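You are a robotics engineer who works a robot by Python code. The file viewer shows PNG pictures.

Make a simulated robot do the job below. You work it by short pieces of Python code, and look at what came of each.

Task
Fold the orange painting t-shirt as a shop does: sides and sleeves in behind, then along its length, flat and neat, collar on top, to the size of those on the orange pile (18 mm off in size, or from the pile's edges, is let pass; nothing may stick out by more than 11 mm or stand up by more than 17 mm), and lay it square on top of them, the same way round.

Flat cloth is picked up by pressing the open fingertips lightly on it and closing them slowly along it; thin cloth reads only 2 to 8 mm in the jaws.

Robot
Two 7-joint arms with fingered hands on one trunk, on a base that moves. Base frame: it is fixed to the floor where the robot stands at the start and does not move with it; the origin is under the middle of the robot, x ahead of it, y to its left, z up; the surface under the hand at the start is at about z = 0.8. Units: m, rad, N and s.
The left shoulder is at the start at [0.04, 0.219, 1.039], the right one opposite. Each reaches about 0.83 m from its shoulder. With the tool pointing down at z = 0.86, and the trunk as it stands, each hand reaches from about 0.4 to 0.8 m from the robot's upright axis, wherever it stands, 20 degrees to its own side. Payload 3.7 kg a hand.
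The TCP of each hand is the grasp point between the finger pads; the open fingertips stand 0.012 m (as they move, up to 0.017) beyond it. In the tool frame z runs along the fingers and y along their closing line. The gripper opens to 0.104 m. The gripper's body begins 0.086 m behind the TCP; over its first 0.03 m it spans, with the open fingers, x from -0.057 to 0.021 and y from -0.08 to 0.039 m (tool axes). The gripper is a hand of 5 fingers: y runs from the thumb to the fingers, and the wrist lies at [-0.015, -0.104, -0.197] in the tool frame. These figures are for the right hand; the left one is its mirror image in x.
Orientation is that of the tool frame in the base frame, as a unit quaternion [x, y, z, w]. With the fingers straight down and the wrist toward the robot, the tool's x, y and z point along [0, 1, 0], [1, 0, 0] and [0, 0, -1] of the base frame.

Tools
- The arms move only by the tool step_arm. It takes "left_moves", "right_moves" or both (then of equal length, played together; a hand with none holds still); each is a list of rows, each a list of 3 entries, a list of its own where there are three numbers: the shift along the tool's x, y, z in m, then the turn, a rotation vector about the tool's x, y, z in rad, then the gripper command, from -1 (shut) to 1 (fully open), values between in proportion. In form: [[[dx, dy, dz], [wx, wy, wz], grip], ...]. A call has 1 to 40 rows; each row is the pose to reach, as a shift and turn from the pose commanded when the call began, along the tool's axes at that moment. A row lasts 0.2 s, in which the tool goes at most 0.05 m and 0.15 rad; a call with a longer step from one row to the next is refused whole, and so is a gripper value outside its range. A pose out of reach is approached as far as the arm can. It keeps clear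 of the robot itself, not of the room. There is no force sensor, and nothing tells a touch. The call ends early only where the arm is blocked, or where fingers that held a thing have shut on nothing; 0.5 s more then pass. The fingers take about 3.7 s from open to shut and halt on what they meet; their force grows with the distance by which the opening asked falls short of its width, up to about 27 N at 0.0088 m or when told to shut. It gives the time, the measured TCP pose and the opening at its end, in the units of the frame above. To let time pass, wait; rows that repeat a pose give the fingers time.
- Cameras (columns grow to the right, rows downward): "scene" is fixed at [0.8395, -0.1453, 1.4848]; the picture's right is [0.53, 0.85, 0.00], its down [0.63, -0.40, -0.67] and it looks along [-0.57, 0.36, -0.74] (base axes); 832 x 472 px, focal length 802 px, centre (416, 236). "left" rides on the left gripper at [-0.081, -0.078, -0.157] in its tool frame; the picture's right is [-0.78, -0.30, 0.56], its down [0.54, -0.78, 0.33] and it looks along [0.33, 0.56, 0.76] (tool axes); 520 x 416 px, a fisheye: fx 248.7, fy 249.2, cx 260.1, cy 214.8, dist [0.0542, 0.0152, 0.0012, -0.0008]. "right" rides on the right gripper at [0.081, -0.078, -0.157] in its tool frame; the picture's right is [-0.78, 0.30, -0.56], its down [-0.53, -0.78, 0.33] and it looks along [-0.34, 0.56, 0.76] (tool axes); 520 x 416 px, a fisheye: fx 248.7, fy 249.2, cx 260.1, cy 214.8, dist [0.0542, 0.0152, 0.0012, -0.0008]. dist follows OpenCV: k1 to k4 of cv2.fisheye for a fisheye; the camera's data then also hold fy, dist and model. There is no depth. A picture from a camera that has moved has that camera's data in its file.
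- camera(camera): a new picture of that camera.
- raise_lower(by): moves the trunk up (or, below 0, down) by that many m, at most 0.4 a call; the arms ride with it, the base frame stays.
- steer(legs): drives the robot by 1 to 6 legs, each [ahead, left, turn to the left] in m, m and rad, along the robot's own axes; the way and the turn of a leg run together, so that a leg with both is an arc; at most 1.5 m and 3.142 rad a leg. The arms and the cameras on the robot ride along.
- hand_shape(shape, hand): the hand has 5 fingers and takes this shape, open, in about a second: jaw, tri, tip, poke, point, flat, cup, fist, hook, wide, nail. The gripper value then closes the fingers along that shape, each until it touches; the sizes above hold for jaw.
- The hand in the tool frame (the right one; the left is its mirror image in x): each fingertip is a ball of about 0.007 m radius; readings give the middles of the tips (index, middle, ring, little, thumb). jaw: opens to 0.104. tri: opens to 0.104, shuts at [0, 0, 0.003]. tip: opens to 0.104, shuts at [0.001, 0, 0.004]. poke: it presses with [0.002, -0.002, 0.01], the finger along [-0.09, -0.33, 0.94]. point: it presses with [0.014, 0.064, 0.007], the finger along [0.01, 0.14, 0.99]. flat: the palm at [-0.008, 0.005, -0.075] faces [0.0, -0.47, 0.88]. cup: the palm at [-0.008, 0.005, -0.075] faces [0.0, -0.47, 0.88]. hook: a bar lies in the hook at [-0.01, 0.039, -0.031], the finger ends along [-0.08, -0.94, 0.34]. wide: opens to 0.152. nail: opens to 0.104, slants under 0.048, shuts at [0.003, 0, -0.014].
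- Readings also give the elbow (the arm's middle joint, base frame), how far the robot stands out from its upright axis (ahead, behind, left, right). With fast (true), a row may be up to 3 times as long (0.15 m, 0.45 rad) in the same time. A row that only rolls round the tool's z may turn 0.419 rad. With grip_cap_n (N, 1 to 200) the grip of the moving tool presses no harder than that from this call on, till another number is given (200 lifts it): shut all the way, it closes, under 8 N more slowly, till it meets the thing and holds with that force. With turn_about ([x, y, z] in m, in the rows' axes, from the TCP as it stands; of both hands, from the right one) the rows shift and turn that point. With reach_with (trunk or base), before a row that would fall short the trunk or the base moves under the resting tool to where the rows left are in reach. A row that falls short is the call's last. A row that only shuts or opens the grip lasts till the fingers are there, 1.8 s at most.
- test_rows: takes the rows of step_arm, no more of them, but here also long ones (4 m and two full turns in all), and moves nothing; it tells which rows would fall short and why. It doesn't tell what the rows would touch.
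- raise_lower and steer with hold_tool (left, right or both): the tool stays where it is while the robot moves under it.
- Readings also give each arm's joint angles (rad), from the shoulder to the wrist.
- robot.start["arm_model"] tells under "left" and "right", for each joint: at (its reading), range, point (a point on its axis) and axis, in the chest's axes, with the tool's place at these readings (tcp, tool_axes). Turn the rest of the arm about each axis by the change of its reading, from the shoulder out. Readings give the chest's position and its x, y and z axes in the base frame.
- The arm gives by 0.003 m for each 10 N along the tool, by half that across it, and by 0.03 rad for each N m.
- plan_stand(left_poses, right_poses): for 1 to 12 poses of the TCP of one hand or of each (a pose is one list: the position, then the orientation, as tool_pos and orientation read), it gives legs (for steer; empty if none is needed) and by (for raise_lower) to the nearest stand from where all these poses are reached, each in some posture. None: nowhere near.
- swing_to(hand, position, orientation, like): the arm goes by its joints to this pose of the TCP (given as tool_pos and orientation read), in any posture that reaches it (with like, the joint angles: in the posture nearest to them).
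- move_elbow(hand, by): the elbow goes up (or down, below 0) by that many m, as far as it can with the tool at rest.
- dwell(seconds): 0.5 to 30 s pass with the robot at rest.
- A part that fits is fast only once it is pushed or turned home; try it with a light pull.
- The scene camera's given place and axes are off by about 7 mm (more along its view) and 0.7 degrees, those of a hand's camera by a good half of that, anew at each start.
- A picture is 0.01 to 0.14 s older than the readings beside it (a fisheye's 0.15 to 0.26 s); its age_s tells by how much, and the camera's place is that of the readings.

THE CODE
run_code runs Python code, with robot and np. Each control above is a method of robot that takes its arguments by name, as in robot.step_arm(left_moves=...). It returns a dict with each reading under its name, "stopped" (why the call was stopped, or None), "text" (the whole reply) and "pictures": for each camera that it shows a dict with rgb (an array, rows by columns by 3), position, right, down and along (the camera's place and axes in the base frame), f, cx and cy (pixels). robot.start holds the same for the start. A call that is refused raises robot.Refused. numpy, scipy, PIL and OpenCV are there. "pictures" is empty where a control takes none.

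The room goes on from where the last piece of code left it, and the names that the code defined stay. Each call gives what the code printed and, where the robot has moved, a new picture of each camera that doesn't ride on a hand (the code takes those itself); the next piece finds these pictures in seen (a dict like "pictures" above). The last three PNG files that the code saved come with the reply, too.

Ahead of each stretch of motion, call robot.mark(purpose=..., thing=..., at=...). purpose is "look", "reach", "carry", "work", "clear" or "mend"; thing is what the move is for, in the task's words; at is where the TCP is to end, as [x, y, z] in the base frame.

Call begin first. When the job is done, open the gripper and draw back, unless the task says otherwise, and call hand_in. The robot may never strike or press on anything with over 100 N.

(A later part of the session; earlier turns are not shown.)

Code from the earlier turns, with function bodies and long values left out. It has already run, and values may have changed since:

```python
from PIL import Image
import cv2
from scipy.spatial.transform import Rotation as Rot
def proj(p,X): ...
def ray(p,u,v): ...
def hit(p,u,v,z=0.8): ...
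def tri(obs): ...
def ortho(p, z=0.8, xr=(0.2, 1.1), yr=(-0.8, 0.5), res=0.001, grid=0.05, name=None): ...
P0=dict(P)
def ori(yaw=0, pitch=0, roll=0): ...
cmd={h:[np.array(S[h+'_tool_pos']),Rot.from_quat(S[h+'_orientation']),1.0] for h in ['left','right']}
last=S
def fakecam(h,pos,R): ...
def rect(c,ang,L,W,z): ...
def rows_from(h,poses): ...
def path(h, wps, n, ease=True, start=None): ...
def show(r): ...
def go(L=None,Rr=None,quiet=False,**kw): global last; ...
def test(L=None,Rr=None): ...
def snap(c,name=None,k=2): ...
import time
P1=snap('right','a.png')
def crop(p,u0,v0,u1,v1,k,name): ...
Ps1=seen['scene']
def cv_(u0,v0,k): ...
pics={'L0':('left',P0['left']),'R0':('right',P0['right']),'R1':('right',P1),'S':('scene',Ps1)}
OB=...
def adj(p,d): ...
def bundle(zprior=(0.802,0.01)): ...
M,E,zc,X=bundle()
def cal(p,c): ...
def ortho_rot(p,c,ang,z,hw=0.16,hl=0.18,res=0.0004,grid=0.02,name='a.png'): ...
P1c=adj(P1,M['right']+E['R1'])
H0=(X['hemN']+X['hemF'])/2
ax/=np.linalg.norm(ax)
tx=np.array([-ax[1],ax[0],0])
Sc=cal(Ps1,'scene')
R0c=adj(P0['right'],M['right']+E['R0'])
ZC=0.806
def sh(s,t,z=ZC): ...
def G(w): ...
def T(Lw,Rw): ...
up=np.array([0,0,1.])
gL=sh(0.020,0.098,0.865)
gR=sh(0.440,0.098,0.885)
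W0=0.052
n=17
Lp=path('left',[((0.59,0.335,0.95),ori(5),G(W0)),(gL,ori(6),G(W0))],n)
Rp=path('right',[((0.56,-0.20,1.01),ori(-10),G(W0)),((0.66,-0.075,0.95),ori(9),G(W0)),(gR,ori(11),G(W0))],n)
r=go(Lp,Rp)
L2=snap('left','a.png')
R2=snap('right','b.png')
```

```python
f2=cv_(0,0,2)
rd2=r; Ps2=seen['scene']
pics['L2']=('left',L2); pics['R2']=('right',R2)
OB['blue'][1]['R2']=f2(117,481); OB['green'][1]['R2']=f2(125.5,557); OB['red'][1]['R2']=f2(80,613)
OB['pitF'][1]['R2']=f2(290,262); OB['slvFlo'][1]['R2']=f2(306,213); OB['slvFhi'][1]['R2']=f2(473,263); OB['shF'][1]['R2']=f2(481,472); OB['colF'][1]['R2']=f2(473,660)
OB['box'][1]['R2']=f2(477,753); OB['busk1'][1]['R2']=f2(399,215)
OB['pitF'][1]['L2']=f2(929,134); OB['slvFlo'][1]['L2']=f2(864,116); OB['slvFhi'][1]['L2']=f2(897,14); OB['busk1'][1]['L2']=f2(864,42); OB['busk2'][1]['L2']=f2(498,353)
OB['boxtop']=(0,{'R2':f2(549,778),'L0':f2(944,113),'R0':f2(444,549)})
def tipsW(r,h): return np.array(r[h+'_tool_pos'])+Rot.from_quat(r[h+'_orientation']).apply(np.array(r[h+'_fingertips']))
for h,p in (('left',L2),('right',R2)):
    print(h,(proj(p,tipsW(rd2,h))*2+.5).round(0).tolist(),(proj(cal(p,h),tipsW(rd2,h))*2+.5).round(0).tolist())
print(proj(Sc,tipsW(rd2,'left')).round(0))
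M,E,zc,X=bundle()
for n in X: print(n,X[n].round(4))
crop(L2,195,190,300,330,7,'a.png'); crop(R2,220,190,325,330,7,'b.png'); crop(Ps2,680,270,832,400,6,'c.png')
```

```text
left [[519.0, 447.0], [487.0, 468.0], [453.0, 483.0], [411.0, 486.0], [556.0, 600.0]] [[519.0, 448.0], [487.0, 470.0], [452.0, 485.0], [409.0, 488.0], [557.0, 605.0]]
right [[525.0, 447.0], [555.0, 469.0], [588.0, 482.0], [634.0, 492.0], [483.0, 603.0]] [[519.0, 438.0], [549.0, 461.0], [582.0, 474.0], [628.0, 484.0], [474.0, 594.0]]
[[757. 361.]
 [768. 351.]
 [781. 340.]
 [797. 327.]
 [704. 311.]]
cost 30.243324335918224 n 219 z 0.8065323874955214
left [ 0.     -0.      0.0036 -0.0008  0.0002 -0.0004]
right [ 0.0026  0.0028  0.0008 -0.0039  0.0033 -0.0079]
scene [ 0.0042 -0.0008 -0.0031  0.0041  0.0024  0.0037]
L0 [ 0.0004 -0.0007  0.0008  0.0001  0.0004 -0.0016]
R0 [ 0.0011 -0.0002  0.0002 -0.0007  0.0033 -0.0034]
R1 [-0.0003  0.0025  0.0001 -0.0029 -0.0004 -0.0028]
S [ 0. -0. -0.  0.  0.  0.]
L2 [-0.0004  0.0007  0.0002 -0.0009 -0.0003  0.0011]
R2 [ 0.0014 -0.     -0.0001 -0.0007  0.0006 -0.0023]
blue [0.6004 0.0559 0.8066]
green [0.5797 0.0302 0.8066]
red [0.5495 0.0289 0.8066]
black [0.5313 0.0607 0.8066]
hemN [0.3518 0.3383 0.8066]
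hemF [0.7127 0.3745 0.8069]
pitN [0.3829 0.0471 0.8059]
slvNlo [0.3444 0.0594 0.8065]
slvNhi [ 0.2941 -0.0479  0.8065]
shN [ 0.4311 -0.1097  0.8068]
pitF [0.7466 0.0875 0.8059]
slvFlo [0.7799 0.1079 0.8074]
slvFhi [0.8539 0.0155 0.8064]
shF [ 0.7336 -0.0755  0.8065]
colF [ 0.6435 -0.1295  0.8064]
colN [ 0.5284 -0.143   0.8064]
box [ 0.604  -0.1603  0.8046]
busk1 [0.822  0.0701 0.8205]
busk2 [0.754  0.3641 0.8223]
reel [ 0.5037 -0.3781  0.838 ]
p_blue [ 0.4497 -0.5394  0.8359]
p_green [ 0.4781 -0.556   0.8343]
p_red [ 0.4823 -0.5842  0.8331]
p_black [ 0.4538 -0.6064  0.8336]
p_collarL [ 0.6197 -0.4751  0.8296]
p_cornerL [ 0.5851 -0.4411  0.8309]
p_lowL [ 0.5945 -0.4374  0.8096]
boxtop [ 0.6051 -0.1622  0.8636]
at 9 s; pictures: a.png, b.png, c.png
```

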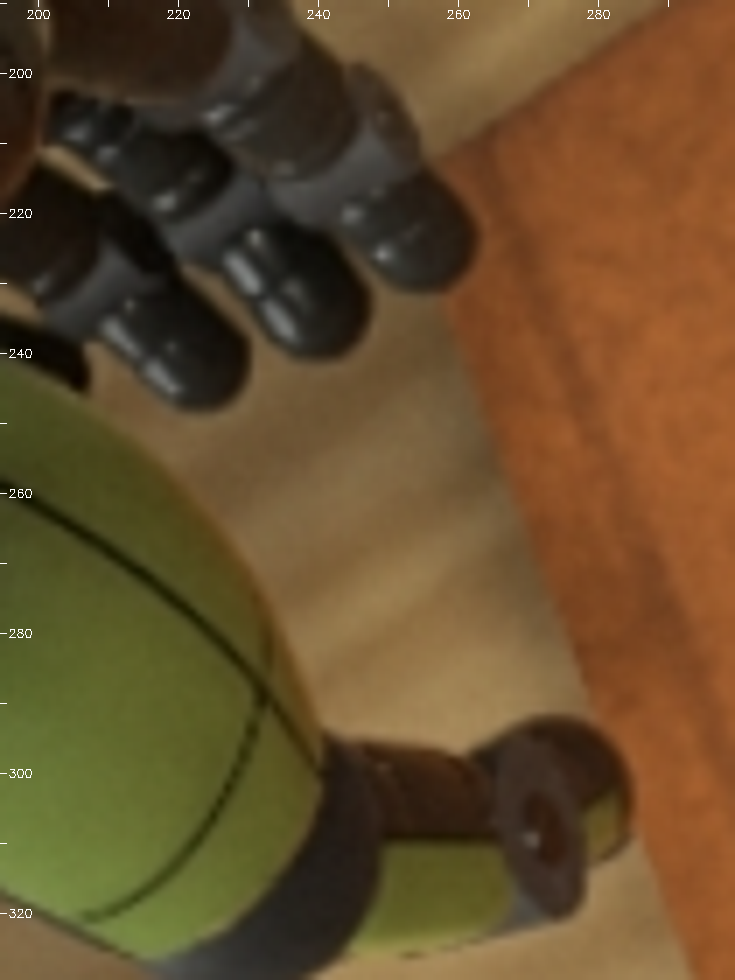

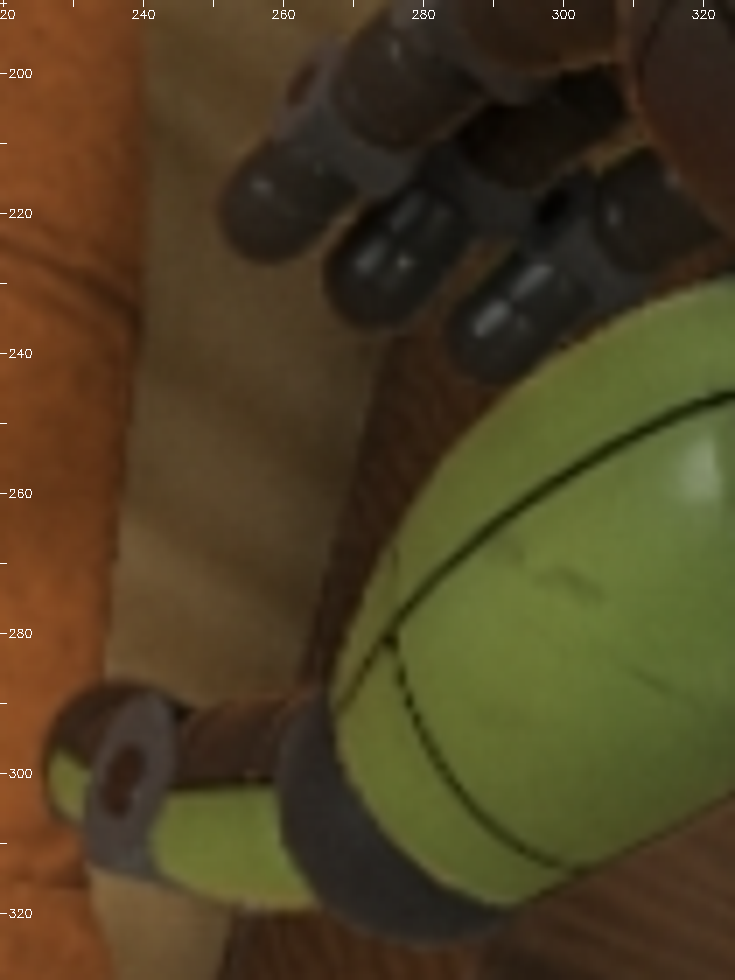

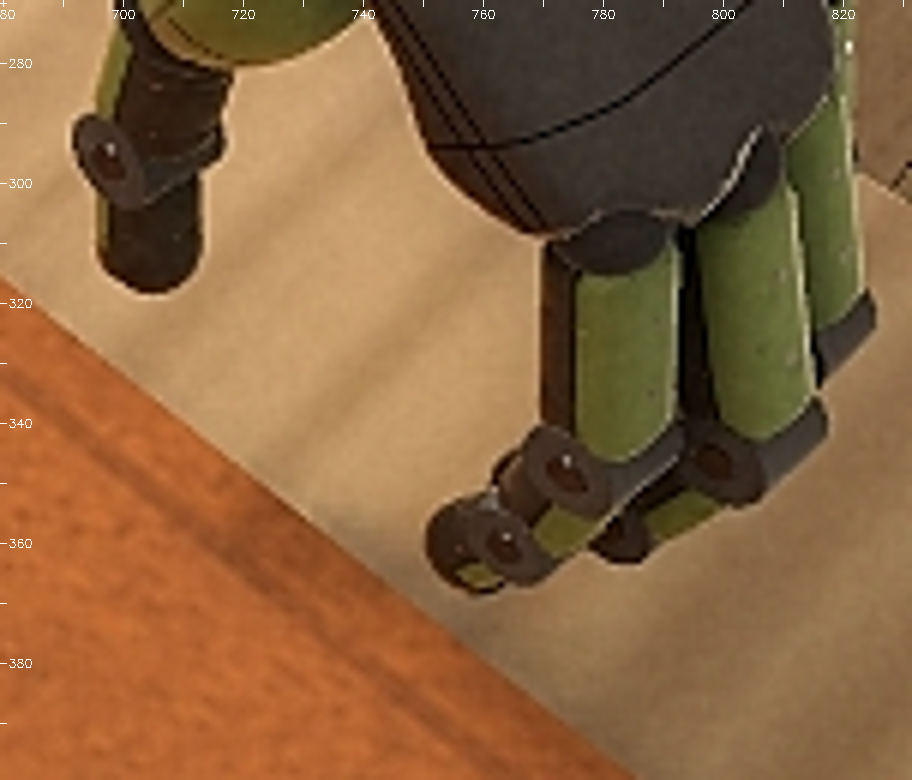

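```python
gL=sh(0.022,0.098,0.821); gR=sh(0.441,0.098,0.821)
robot.mark(purpose='reach',thing='the orange painting t-shirt',at=[float(gR[0]),float(gR[1]),0.815])
r=go(path('left',[(gL,ori(6),G(W0))],5),path('right',[(gR,ori(11),G(W0))],5))
def tips(r):
    for h in ['left','right']: print(h,'tips z',np.array(r[h+'_fingertips'])[:,2],'y',np.array(r[h+'_fingertips'])[:,1],'world z',tipsW(r,h)[:,2].round(4))
tips(r)
def dz(a,b=None,n=1,g=None,**kw):
    b=a if b is None else b
    return go([(cmd['left'][0]+up*a*(i+1)/n,cmd['left'][1],cmd['left'][2] if g is None else g) for i in range(n)],[(cmd['right'][0]+up*b*(i+1)/n,cmd['right'][1],cmd['right'][2] if g is None else g) for i in range(n)],**kw)
r=dz(-0.004); tips(r)
r=dz(-0.003); tips(r)
L3=snap('left'); R3=snap('right')
crop(L3,195,170,340,350,5,'a.png'); crop(R3,180,170,325,350,5,'b.png')
```

```text
left [0.6311 0.3447 0.8222] err [-0.0011 -0.001   0.0012] [-0.003 -0.003  0.003] w 0.0515 elbow [0.2499, 0.457, 1.03]
right [ 0.6775 -0.0721  0.8223] err [-0.0005 -0.0013  0.0013] [-0.002  0.001 -0.001] w 0.0521 elbow [0.3472, -0.292, 1.002]
t 10.1 stopped None chest [0.0029, 0.0013, 1.0424]
left tips z [ 0.0042  0.0043 -0.0001 -0.0121  0.003 ] y [ 0.0326  0.0327  0.0333  0.0362 -0.0332] world z [0.8181 0.818  0.8223 0.8343 0.8191]
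right tips z [ 0.0038  0.0038 -0.0003 -0.0121  0.0043] y [ 0.0332  0.0326  0.0337  0.0349 -0.034 ] world z [0.8186 0.8185 0.8226 0.8344 0.8179]
left [0.6319 0.3448 0.819 ] err [-0.0003 -0.0009  0.002 ] [-0.004 -0.002  0.003] w 0.0515 elbow [0.251, 0.4569, 1.029]
right [ 0.678  -0.0716  0.819 ] err [ 0.     -0.0008  0.002 ] [-0.002  0.004 -0.001] w 0.0521 elbow [0.347, -0.291, 1.0009]
t 10.8 stopped None chest [0.003, 0.0014, 1.0424]
left tips z [ 0.0042  0.0043 -0.0001 -0.0121  0.003 ] y [ 0.0326  0.0327  0.0333  0.0362 -0.0332] world z [0.8149 0.8148 0.8192 0.8312 0.8159]
right tips z [ 0.0038  0.0038 -0.0003 -0.0121  0.0043] y [ 0.0332  0.0326  0.0337  0.0349 -0.034 ] world z [0.8153 0.8152 0.8193 0.831  0.8146]
left [0.6319 0.3447 0.8165] err [-0.0003 -0.001   0.0025] [-0.004 -0.002  0.003] w 0.0518 elbow [0.2502, 0.4568, 1.0271]
right [ 0.6778 -0.0719  0.8156] err [-0.0002 -0.0011  0.0016] [-0.002  0.004 -0.001] w 0.0521 elbow [0.346, -0.291, 0.999]
t 11.5 stopped None chest [0.0027, 0.0012, 1.0424]
left tips z [ 0.0042  0.0043 -0.0001 -0.0121  0.003 ] y [ 0.0326  0.0327  0.0333  0.0362 -0.0332] world z [0.8124 0.8123 0.8167 0.8287 0.8134]
right tips z [ 0.0038  0.0038 -0.0003 -0.0121  0.0043] y [ 0.0332  0.0326  0.0337  0.0349 -0.034 ] world z [0.8119 0.8118 0.8159 0.8276 0.8112]
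at 12 s; pictures: scene, a.png, b.png
```

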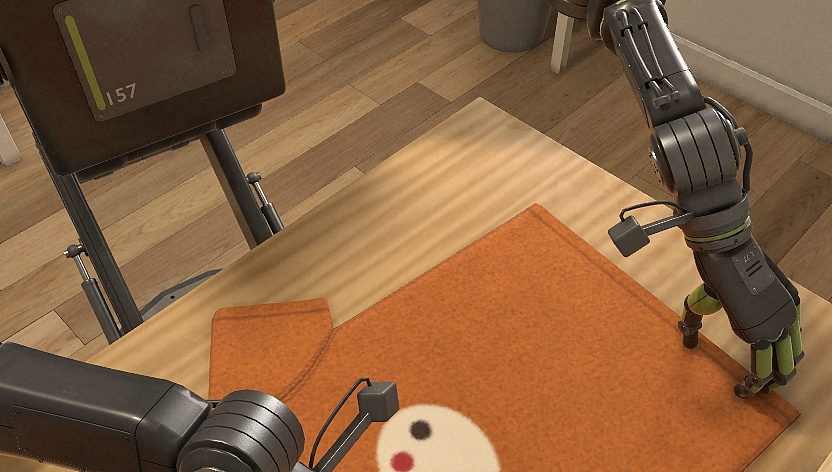

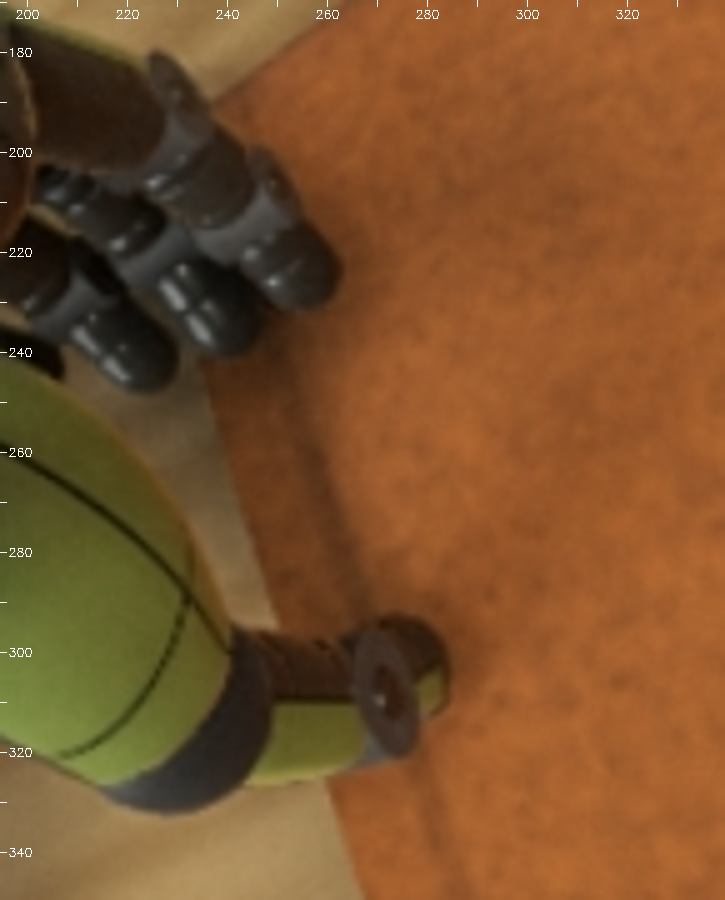

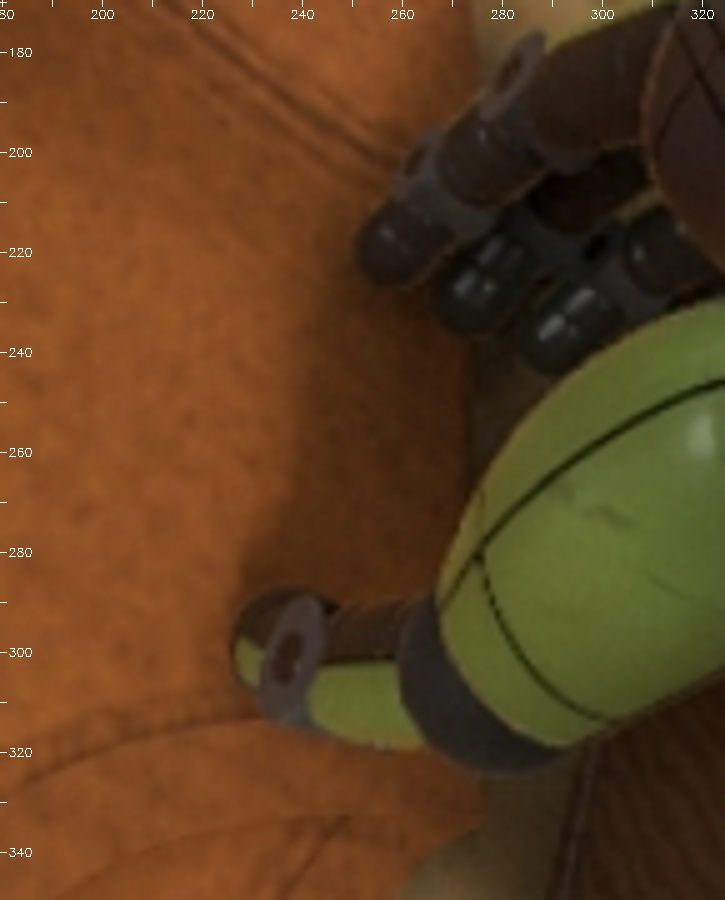

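```python
r=dz(-0.003); tips(r)
L4=snap('left'); R4=snap('right')
crop(L4,195,170,340,350,5,'a.png'); crop(R4,180,170,325,350,5,'b.png')
```

```text
left [0.6319 0.3445 0.8167] err [-0.0003 -0.0012  0.0057] [-0.008 -0.003  0.006] w 0.0515 elbow [0.2502, 0.4568, 1.0271]
right [ 0.6777 -0.0722  0.8139] err [-0.0003 -0.0014  0.0029] [-0.002  0.004 -0.001] w 0.0525 elbow [0.346, -0.291, 0.998]
t 12.2 stopped None chest [0.0018, 0.0007, 1.0426]
left tips z [ 0.0042  0.0043 -0.0001 -0.0121  0.003 ] y [ 0.0326  0.0327  0.0333  0.0362 -0.0332] world z [0.8128 0.8126 0.817  0.829  0.8134]
right tips z [ 0.0038  0.0038 -0.0003 -0.0121  0.0043] y [ 0.0332  0.0326  0.0337  0.0349 -0.034 ] world z [0.8102 0.8101 0.8142 0.8259 0.8095]
at 12 s; pictures: scene, a.png, b.png
```

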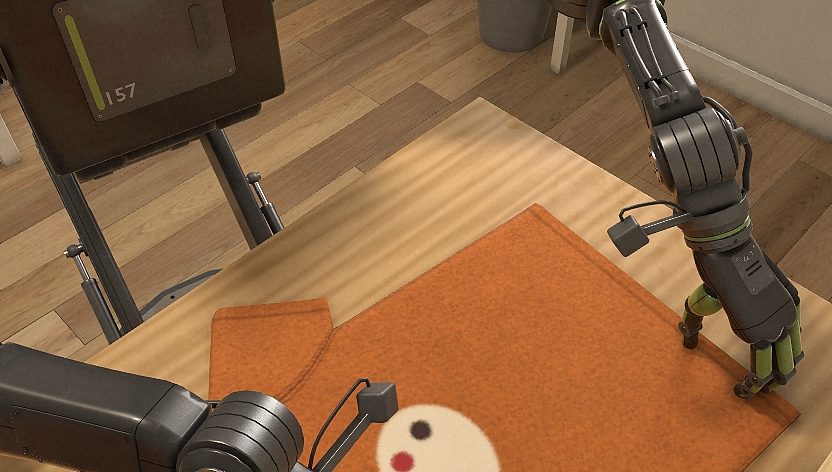

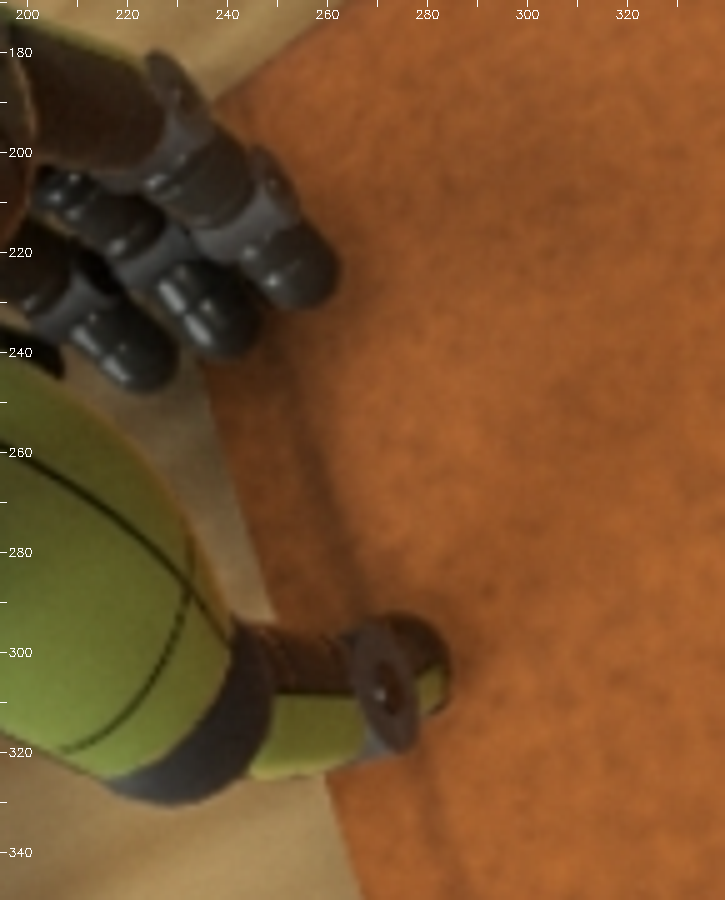

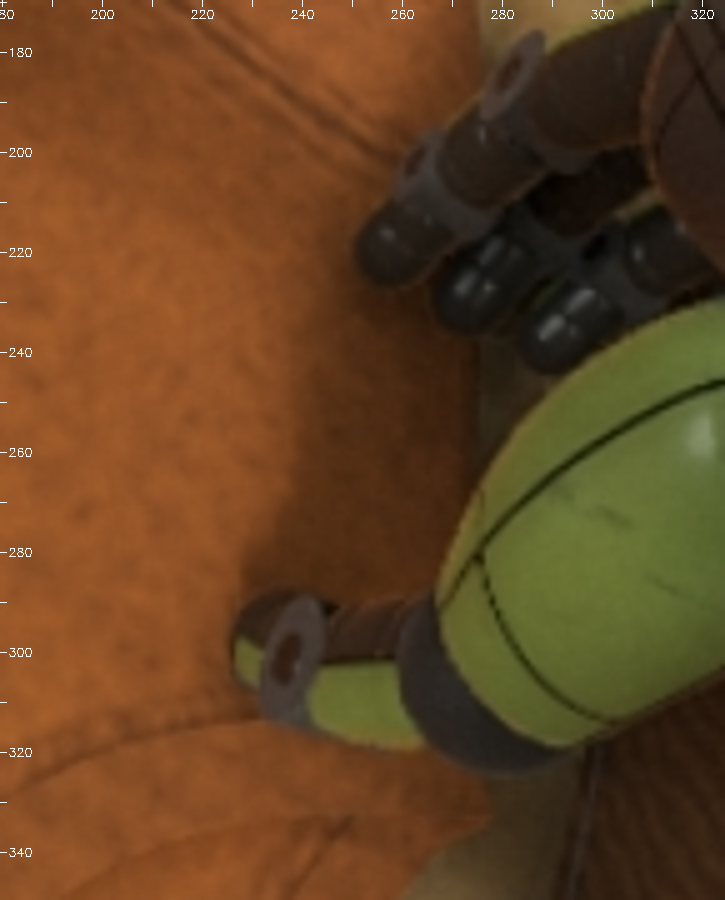

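```python
robot.mark(purpose='work',thing='the orange painting t-shirt',at=[float(a) for a in cmd['right'][0]])
def closerows(h,dzz,n,g1=-1):
    p,R,g=cmd[h]
    return [(p+up*dzz*min(1,(i+1)/2),R,g+(g1-g)*min(1,(i+1)/(n-1))) for i in range(n)]
r=go(closerows('left',0.0013,11),closerows('right',-0.001,11)); tips(r)
time.sleep(0.3)
L5=snap('left','a.png'); R5=snap('right','b.png')
```

```text
left [0.6318 0.3447 0.8162] err [-0.0004 -0.001   0.0039] [-0.007 -0.005  0.003] w 0.0066 elbow [0.251, 0.4569, 1.0271]
right [ 0.6779 -0.0729  0.8132] err [-0.0001 -0.0021  0.0032] [-0.003  0.003  0.002] w 0.0089 elbow [0.3459, -0.2908, 0.997]
t 17.0 stopped None chest [0.0016, 0.0007, 1.0425]
left tips z [ 0.0037  0.0031 -0.0002 -0.0121  0.0007] y [ 0.0108  0.01    0.0058  0.0079 -0.0031] world z [0.8126 0.8131 0.8163 0.8282 0.8155]
right tips z [ 0.004   0.0028 -0.0003 -0.0121  0.0006] y [ 0.0128  0.0121  0.009   0.0109 -0.0022] world z [0.8093 0.8104 0.8135 0.8252 0.8126]
at 18 s; pictures: scene, a.png, b.png
```

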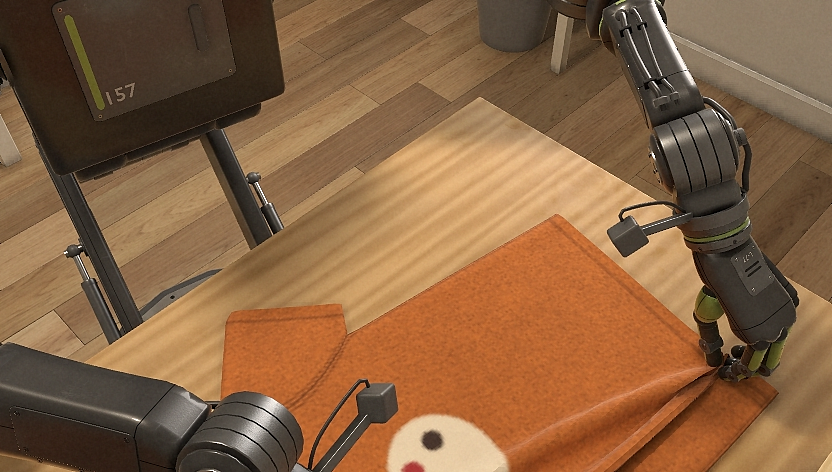

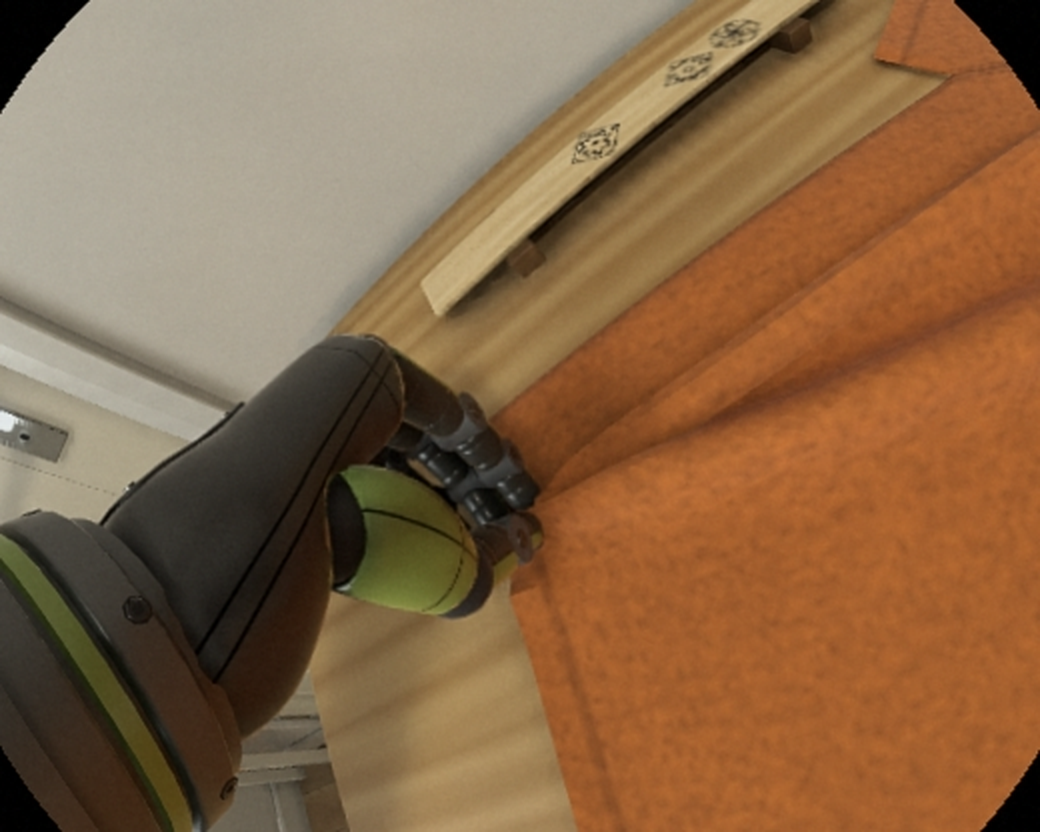

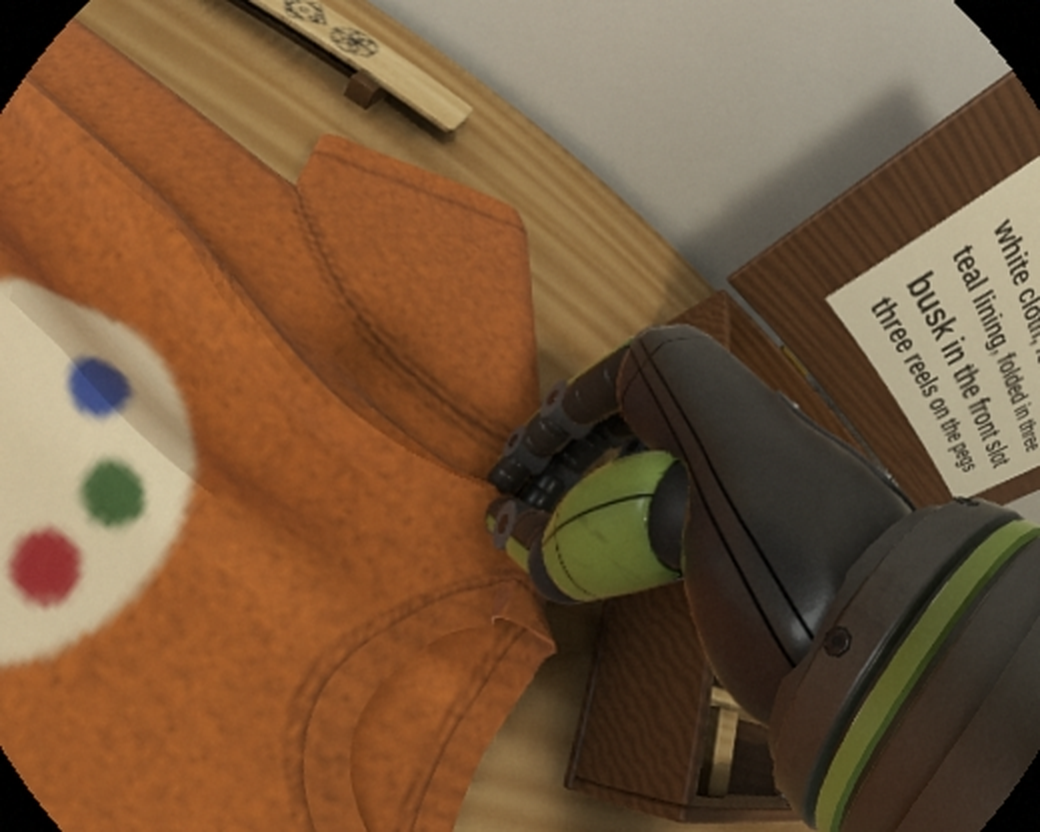

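```python
D0=np.linalg.norm((cmd['left'][0]-cmd['right'][0])[:2]); C0=(cmd['left'][0]+cmd['right'][0])/2; print(D0,C0)
def pair(c,ang,D,pitch,yl=0,yr=0,g=-1,dzr=0.0):
    a=np.radians(ang); v=np.array([-np.sin(a),np.cos(a),0]); c=np.array(c,float)
    return (c+v*D/2,ori(ang+yl,pitch),g),(c-v*D/2+up*dzr,ori(ang+yr,pitch),g)
def go2(prs,n,ease=True,**kw):
    return go(path('left',[p[0] for p in prs],n,ease),path('right',[p[1] for p in prs],n,ease),**kw)
a1=pair((C0[0],C0[1]+0.002,0.86),6.3,D0,0,0,4); a2=pair((C0[0]+0.005,C0[1]+0.012,0.94),6,D0+0.002,8,0,3)
robot.mark(purpose='work',thing='the orange painting t-shirt',at=[float(a) for a in a2[1][0]])
r=go2([a1,a2],8); tips(r)
time.sleep(0.3)
L6=snap('left','a.png'); R6=snap('right','b.png')
```

```text
0.41900000000000004 [0.65509863 0.1374012  0.81115   ]
left [0.6378 0.3579 0.9418] err [-0.0003 -0.0008  0.0018] [0.005 0.003 0.   ] w 0.0007 elbow [0.2368, 0.467, 1.0689]
right [ 0.6819 -0.061   0.9411] err [-0.0002 -0.0011  0.0011] [-0.002 -0.003  0.002] w 0.0056 elbow [0.348, -0.2962, 1.05]
t 20.0 stopped None chest [0.0029, 0.0012, 1.0397]
left tips z [ 0.004   0.0052  0.0009 -0.0122 -0.0011] y [0.008  0.0108 0.0026 0.0042 0.001 ] world z [0.9389 0.9381 0.9413 0.9546 0.943 ]
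right tips z [ 0.0039  0.0042 -0.0003 -0.0121  0.0006] y [ 0.0131  0.0115  0.006   0.0081 -0.0022] world z [0.9391 0.9386 0.9423 0.9543 0.9402]
at 20 s; pictures: scene, a.png, b.png
```

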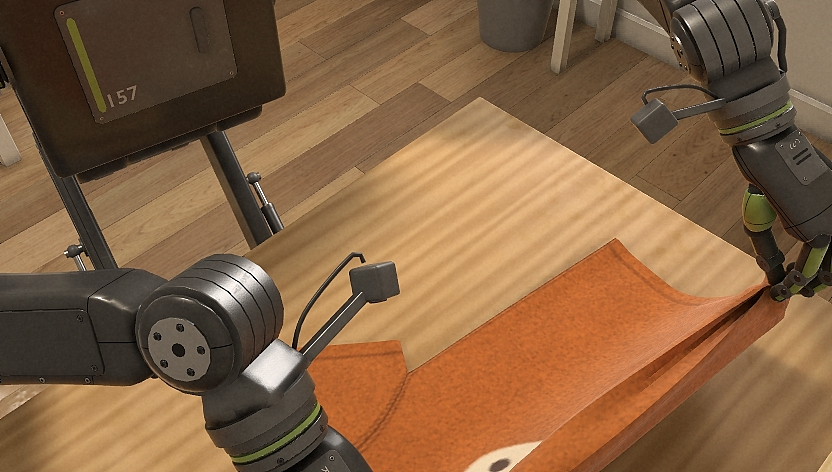

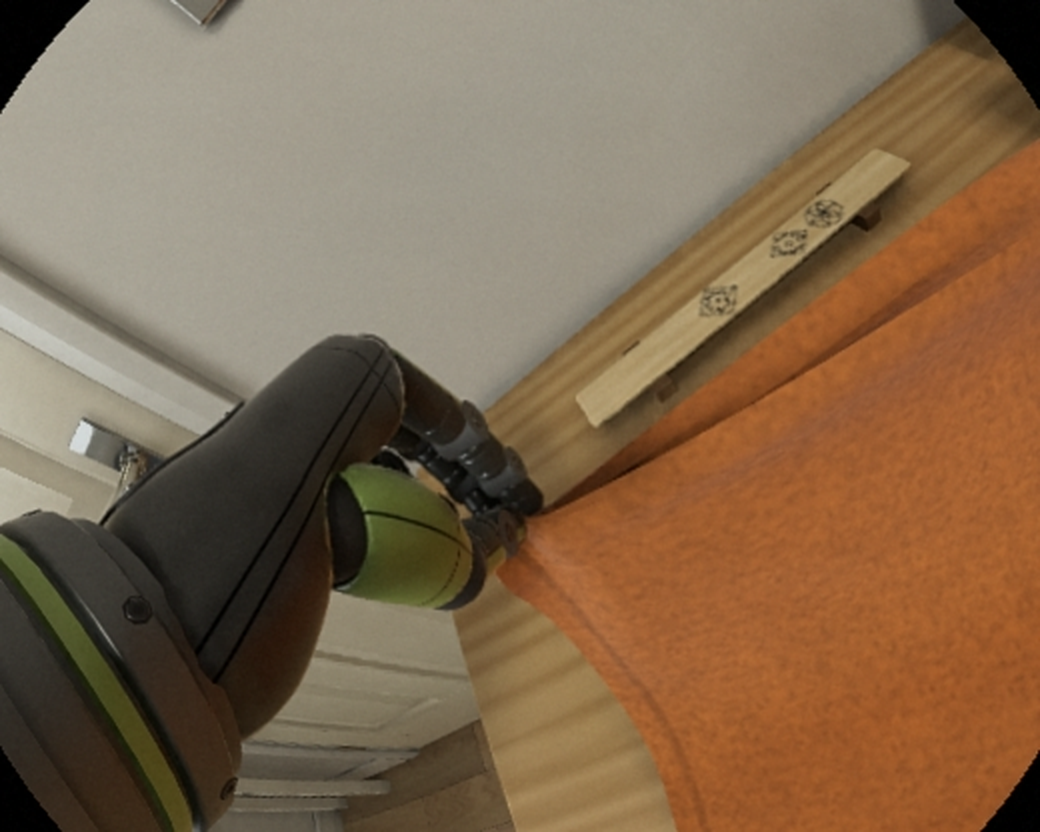

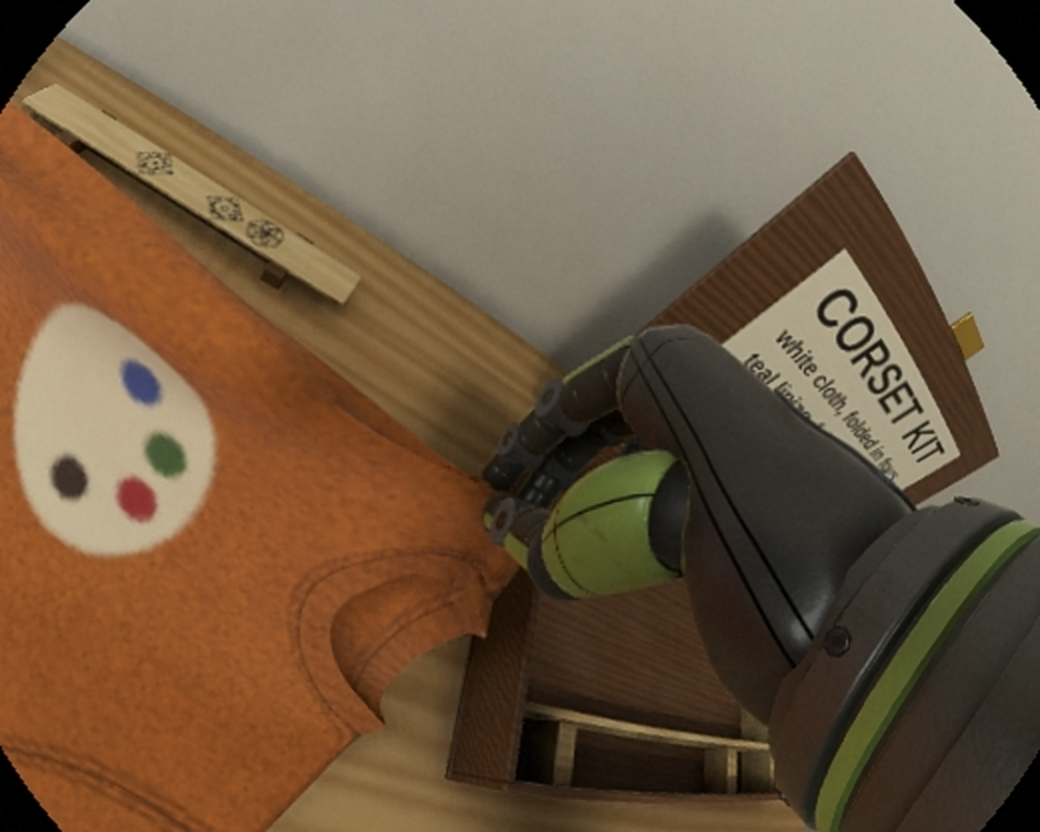

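```python
b1=pair((0.69,0.165,1.08),4,D0+0.004,17,0,2); b2=pair((0.745,0.175,1.215),2,D0+0.004,28,0,2)
test(path('left',[b1[0],b2[0]],14),path('right',[b1[1],b2[1]],14))
robot.mark(purpose='work',thing='the orange painting t-shirt',at=[float(a) for a in b2[1][0]])
r=go2([b1,b2],14); tips(r)
time.sleep(0.5)
L7=snap('left','a.png'); R7=snap('right','b.png')
```

```text
left hand would fall short: row 14 (row 14: the arm is stretched; short by 0.013 m and 0.017 rad; the last pose is in reach with the trunk moved by 0.15 m; with reach_with the robot looks for a place from which the rows are in reach)
right hand would fall short: row 13, 14 (row 13: joint 4 at its end (1 is at the shoulder); short by 0.018 m and 0.017 rad; the last pose is in reach with the trunk moved by 0.05 m; with reach_with the robot looks for a place from which the rows are in reach)
left fingertips at the last pose, as now bent (base frame): [[0.746, 0.38, 1.217], [0.748, 0.398, 1.217], [0.739, 0.412, 1.217], [0.733, 0.427, 1.229], [0.737, 0.389, 1.218]]
right fingertips at the last pose, as now bent (base frame): [[0.764, -0.03, 1.219], [0.764, -0.047, 1.218], [0.758, -0.064, 1.219], [0.756, -0.08, 1.231], [0.749, -0.036, 1.215]]
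left [0.732  0.3852 1.2057] err [-0.0056 -0.0012 -0.0093] [0.016 0.002 0.   ] w 0.0007 elbow [0.301, 0.324, 1.187]
right [ 0.7407 -0.0376  1.1897] err [-0.0117 -0.0012 -0.0253] [ 0.042  0.004 -0.005] w 0.0053 elbow [0.3069, -0.1342, 1.189]
t 23.7 stopped None chest [0.0029, 0.0018, 1.0384]
left tips z [ 0.004   0.0052  0.0014 -0.0122 -0.0011] y [0.008  0.0108 0.0018 0.0042 0.001 ] world z [1.2058 1.206  1.2053 1.2185 1.2071]
right tips z [ 0.0047  0.0042 -0.0003 -0.0121  0.0003] y [ 0.0142  0.0115  0.006   0.0081 -0.0001] world z [1.1916 1.1909 1.1925 1.204  1.1894]
at 25 s; pictures: scene, a.png, b.png
```

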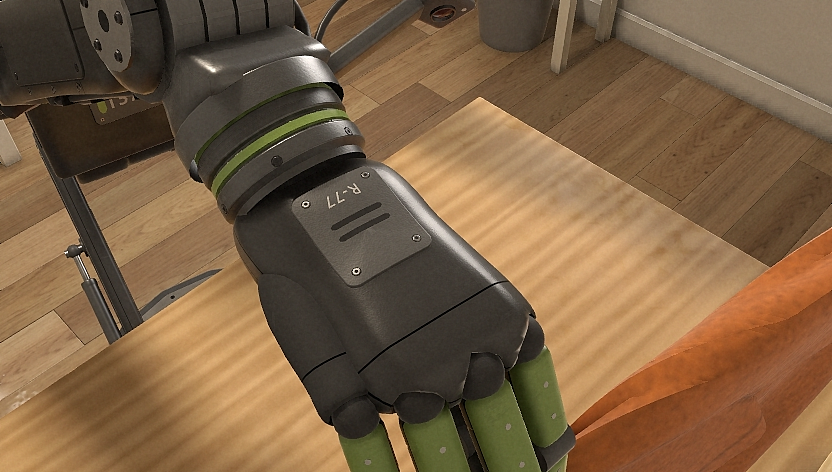

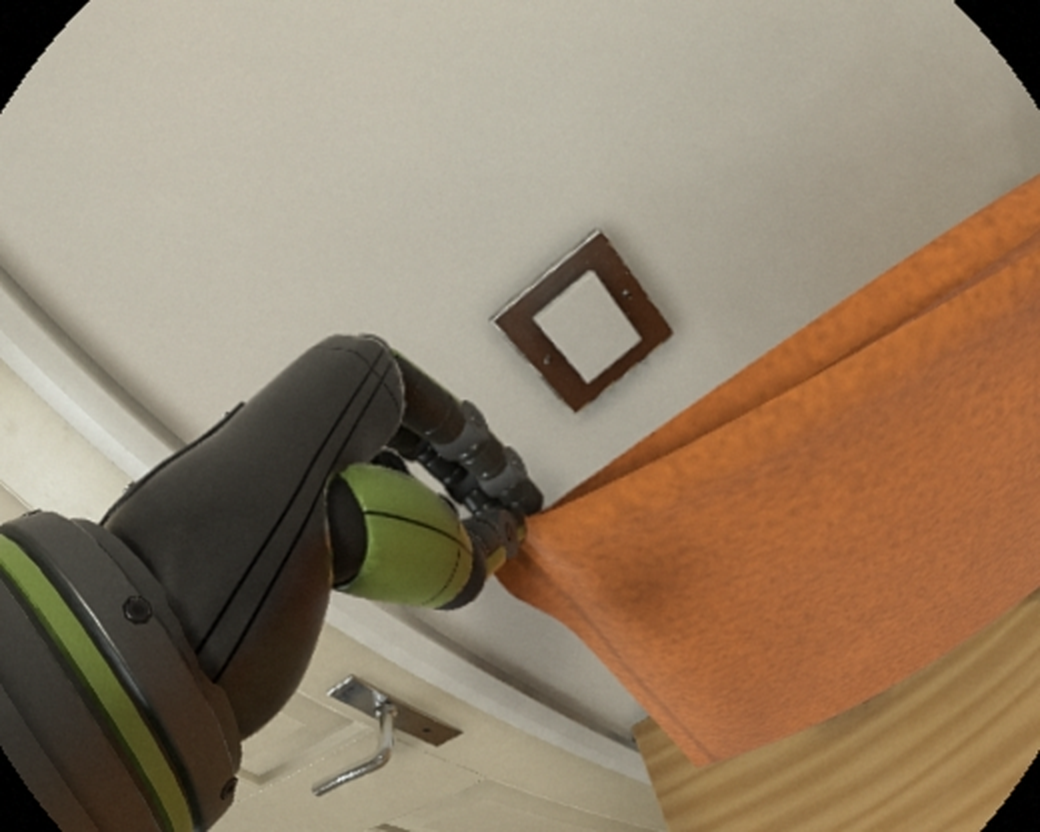

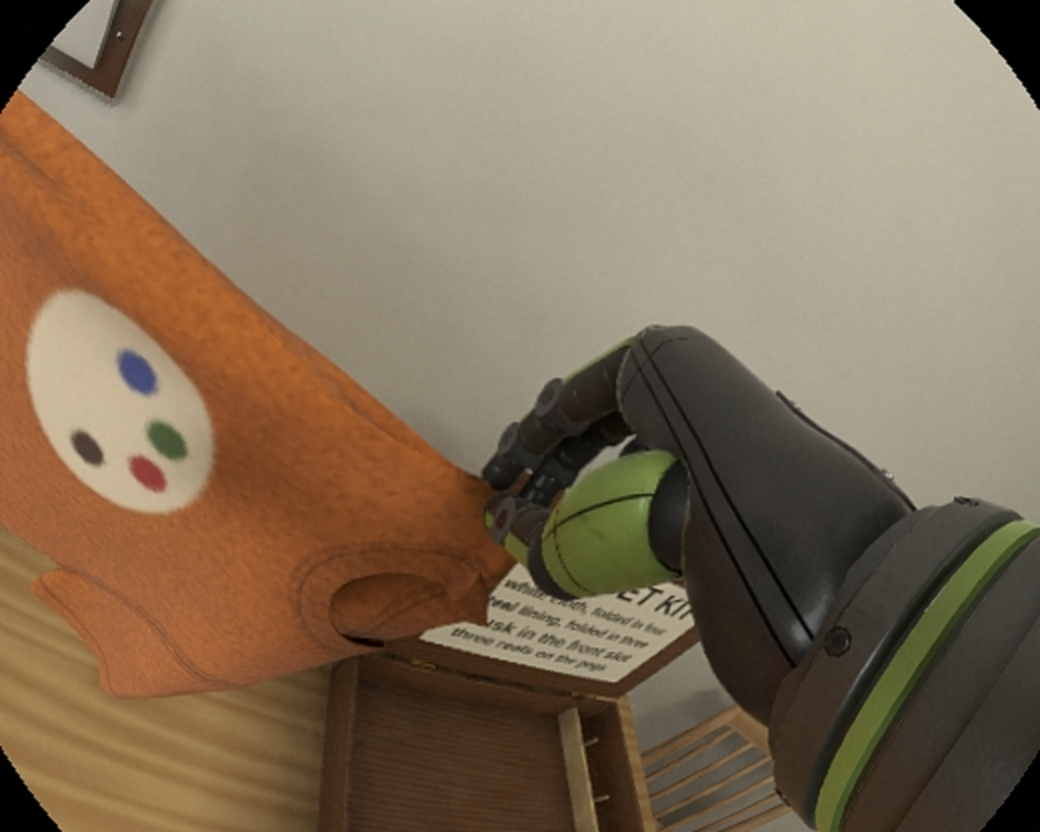

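```python
print(r['text'])
z0=[[[0,0,0],[0,0,0],-1]]
t=robot.test_rows(left_moves=z0,right_moves=z0); print(t['text'])
print(tipsW(r,'left').round(4),tipsW(r,'right').round(4))
R7c=cal(R7,'right'); L7c=cal(L7,'left')
def hitx(p,u,v,x):
    d=ray(p,u,v); return p['position']+d*(x-p['position'][0])/d[0]
for x in (0.70,0.72,0.74,0.76):
    print(x,hitx(R7c,52,346,x).round(3),hitx(R7c,16,292,x).round(3),hitx(L7c,351,383,x).round(3))
crop(R7,0,230,200,380,5,'a.png')
```

```text
t: 23.7
left_tool_pos: [0.732, 0.3852, 1.2057]
left_orientation: [0.675, 0.699, 0.169, 0.162]
left_width: 0.0007
left_shape: jaw
left_fingertips: [[-0.005, 0.008, 0.004], [0.0125, 0.0108, 0.0052], [0.0275, 0.0018, 0.0014], [0.0422, 0.0042, -0.0122], [0.004, 0.001, -0.0011]]
left_joint angles: [2.068, 0.394, -1.262, 0.239, 1.344, -1.021, -0.161]
left_elbow: [0.301, 0.324, 1.187]
right_tool_pos: [0.7407, -0.0376, 1.1897]
right_orientation: [0.663, 0.715, 0.163, 0.15]
right_width: 0.0053
right_shape: jaw
right_fingertips: [[0.0082, 0.0142, 0.0047], [-0.0094, 0.0115, 0.0042], [-0.0271, 0.006, -0.0003], [-0.0419, 0.0081, -0.0121], [0.0013, -0.0001, 0.0003]]
right_joint angles: [2.059, -0.211, -1.225, 0.082, -2.032, 1.0, -2.873]
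right_elbow: [0.3069, -0.1342, 1.189]
right hand out of reach, approached as far as the arm can: row 13 (row 13: joint 4 at its end (1 is at the shoulder); short by 0.018 m and 0.017 rad)
left joints allow a turn about the tool's z of: [0.0, -0.698]
right joints allow a turn about the tool's z of: [0.0, 0.0]
trunk travel left (down, up): [-0.276, 0.195]
robot x, y, heading: [-0.0015, -0.0031, 0.001]
stands out: [0.78, 0.41, 0.45, 0.28]
chest position: [0.0029, 0.0018, 1.0384]
chest axes: [[1.0, 0.0, -0.003], [0.0, 1.0, -0.0018], [0.003, 0.0018, 1.0]]
every row is in reach
left fingertips at the last pose, as now bent (base frame): [[0.739, 0.38, 1.205], [0.742, 0.397, 1.206], [0.732, 0.412, 1.205], [0.727, 0.426, 1.218], [0.731, 0.388, 1.207]]
right fingertips at the last pose, as now bent (base frame): [[0.753, -0.03, 1.191], [0.752, -0.049, 1.191], [0.746, -0.066, 1.192], [0.744, -0.082, 1.203], [0.738, -0.038, 1.189]]
[[0.7411 0.3805 1.2058]
 [0.7435 0.3981 1.206 ]
 [0.7333 0.4128 1.2053]
 [0.7287 0.4273 1.2185]
 [0.7322 0.3892 1.2071]] [[ 0.7549 -0.0283  1.1916]
 [ 0.7536 -0.0461  1.1909]
 [ 0.748  -0.0642  1.1925]
 [ 0.7459 -0.0792  1.204 ]
 [ 0.7406 -0.0363  1.1894]]
0.7 [0.7   0.079 0.854] [0.7   0.138 0.969] [0.7   0.42  0.979]
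0.72 [0.72  0.089 0.768] [0.72  0.159 0.906] [0.72  0.443 0.915]
0.74 [0.74  0.099 0.682] [0.74  0.18  0.843] [0.74  0.466 0.851]
0.76 [0.76  0.109 0.597] [0.76  0.202 0.779] [0.76  0.49  0.788]
at 25 s; pictures: scene, a.png
```

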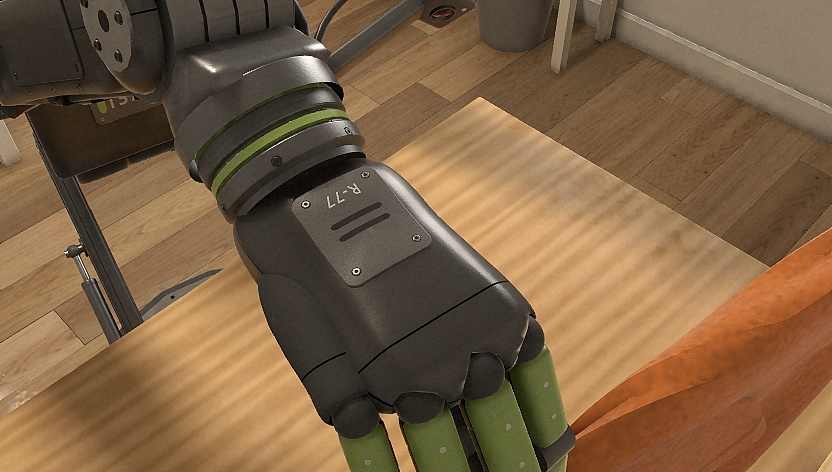

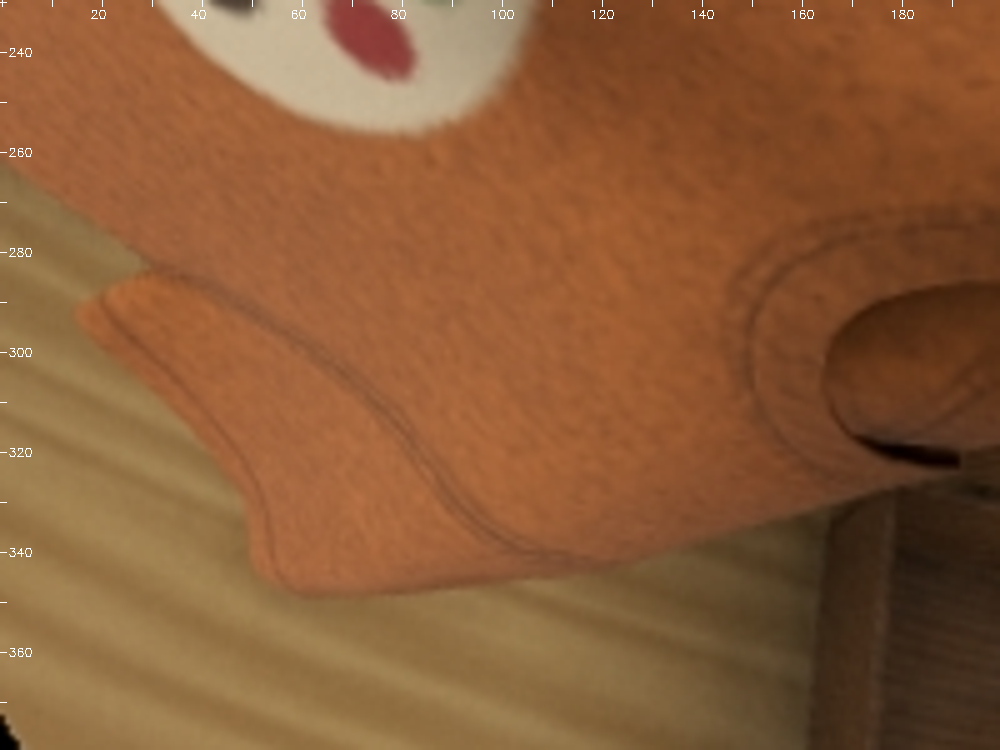

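```python
def resync():
    # commanded pose from the dry run's fingertips
    t=robot.test_rows(left_moves=[[[0,0,0],[0,0,0],cmd['left'][2]]],right_moves=[[[0,0,0],[0,0,0],cmd['right'][2]]])
    for h in ['left','right']:
        T_=np.array(t[h+' fingertips at the last pose, as now bent (base frame)'])
        d=(T_-tipsW(last,h)).mean(0)
        cmd[h][0]=np.array(last[h+'_tool_pos'])+d; cmd[h][1]=Rot.from_quat(last[h+'_orientation']); print(h,d.round(4))
resync()
def ok(Lp,Rp):
    a={}
    if Lp is not None: a['left_moves']=rows_from('left',Lp)
    if Rp is not None: a['right_moves']=rows_from('right',Rp)
    t=robot.test_rows(**a); good='every row is in reach' in t['text']
    if not good: print(t['text'])
    return good
D1=D0+0.004
prs=[pair((0.755,0.173,1.218),1,D1,42),pair((0.768,0.172,1.218),1,D1,48),pair((0.748,0.171,1.19),1,D1,46),pair((0.70,0.17,1.148),1,D1,42),pair((0.55,0.168,1.01),1,D1,33),pair((0.43,0.167,0.90),1,D1,24),pair((0.375,0.166,0.856),1,D1,20)]
Lp=path('left',[p[0] for p in prs],32); Rp=path('right',[p[1] for p in prs],32)
if ok(Lp,Rp):
    robot.mark(purpose='work',thing='the orange painting t-shirt',at=[float(a) for a in prs[-1][1][0]])
    r=go(Lp,Rp); time.sleep(0.4)
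    L8=snap('left','a.png'); R8=snap('right','b.png')
```

```text
left [-0.0016 -0.001  -0.0004]
right [-0.002  -0.0022 -0.0005]
left [0.3706 0.3771 0.8561] err [-0.0007 -0.0004  0.0001] [-0.004  0.003 -0.002] w 0.0007 elbow [-0.0541, 0.5228, 1.0399]
right [ 0.38   -0.0454  0.8549] err [ 0.0013  0.0001 -0.0011] [ 0.001 -0.002  0.001] w 0.005 elbow [0.3331, -0.302, 1.1289]
t 31.9 stopped None chest [0.0, 0.0016, 1.0386]
at 32 s; pictures: scene, a.png, b.png
```

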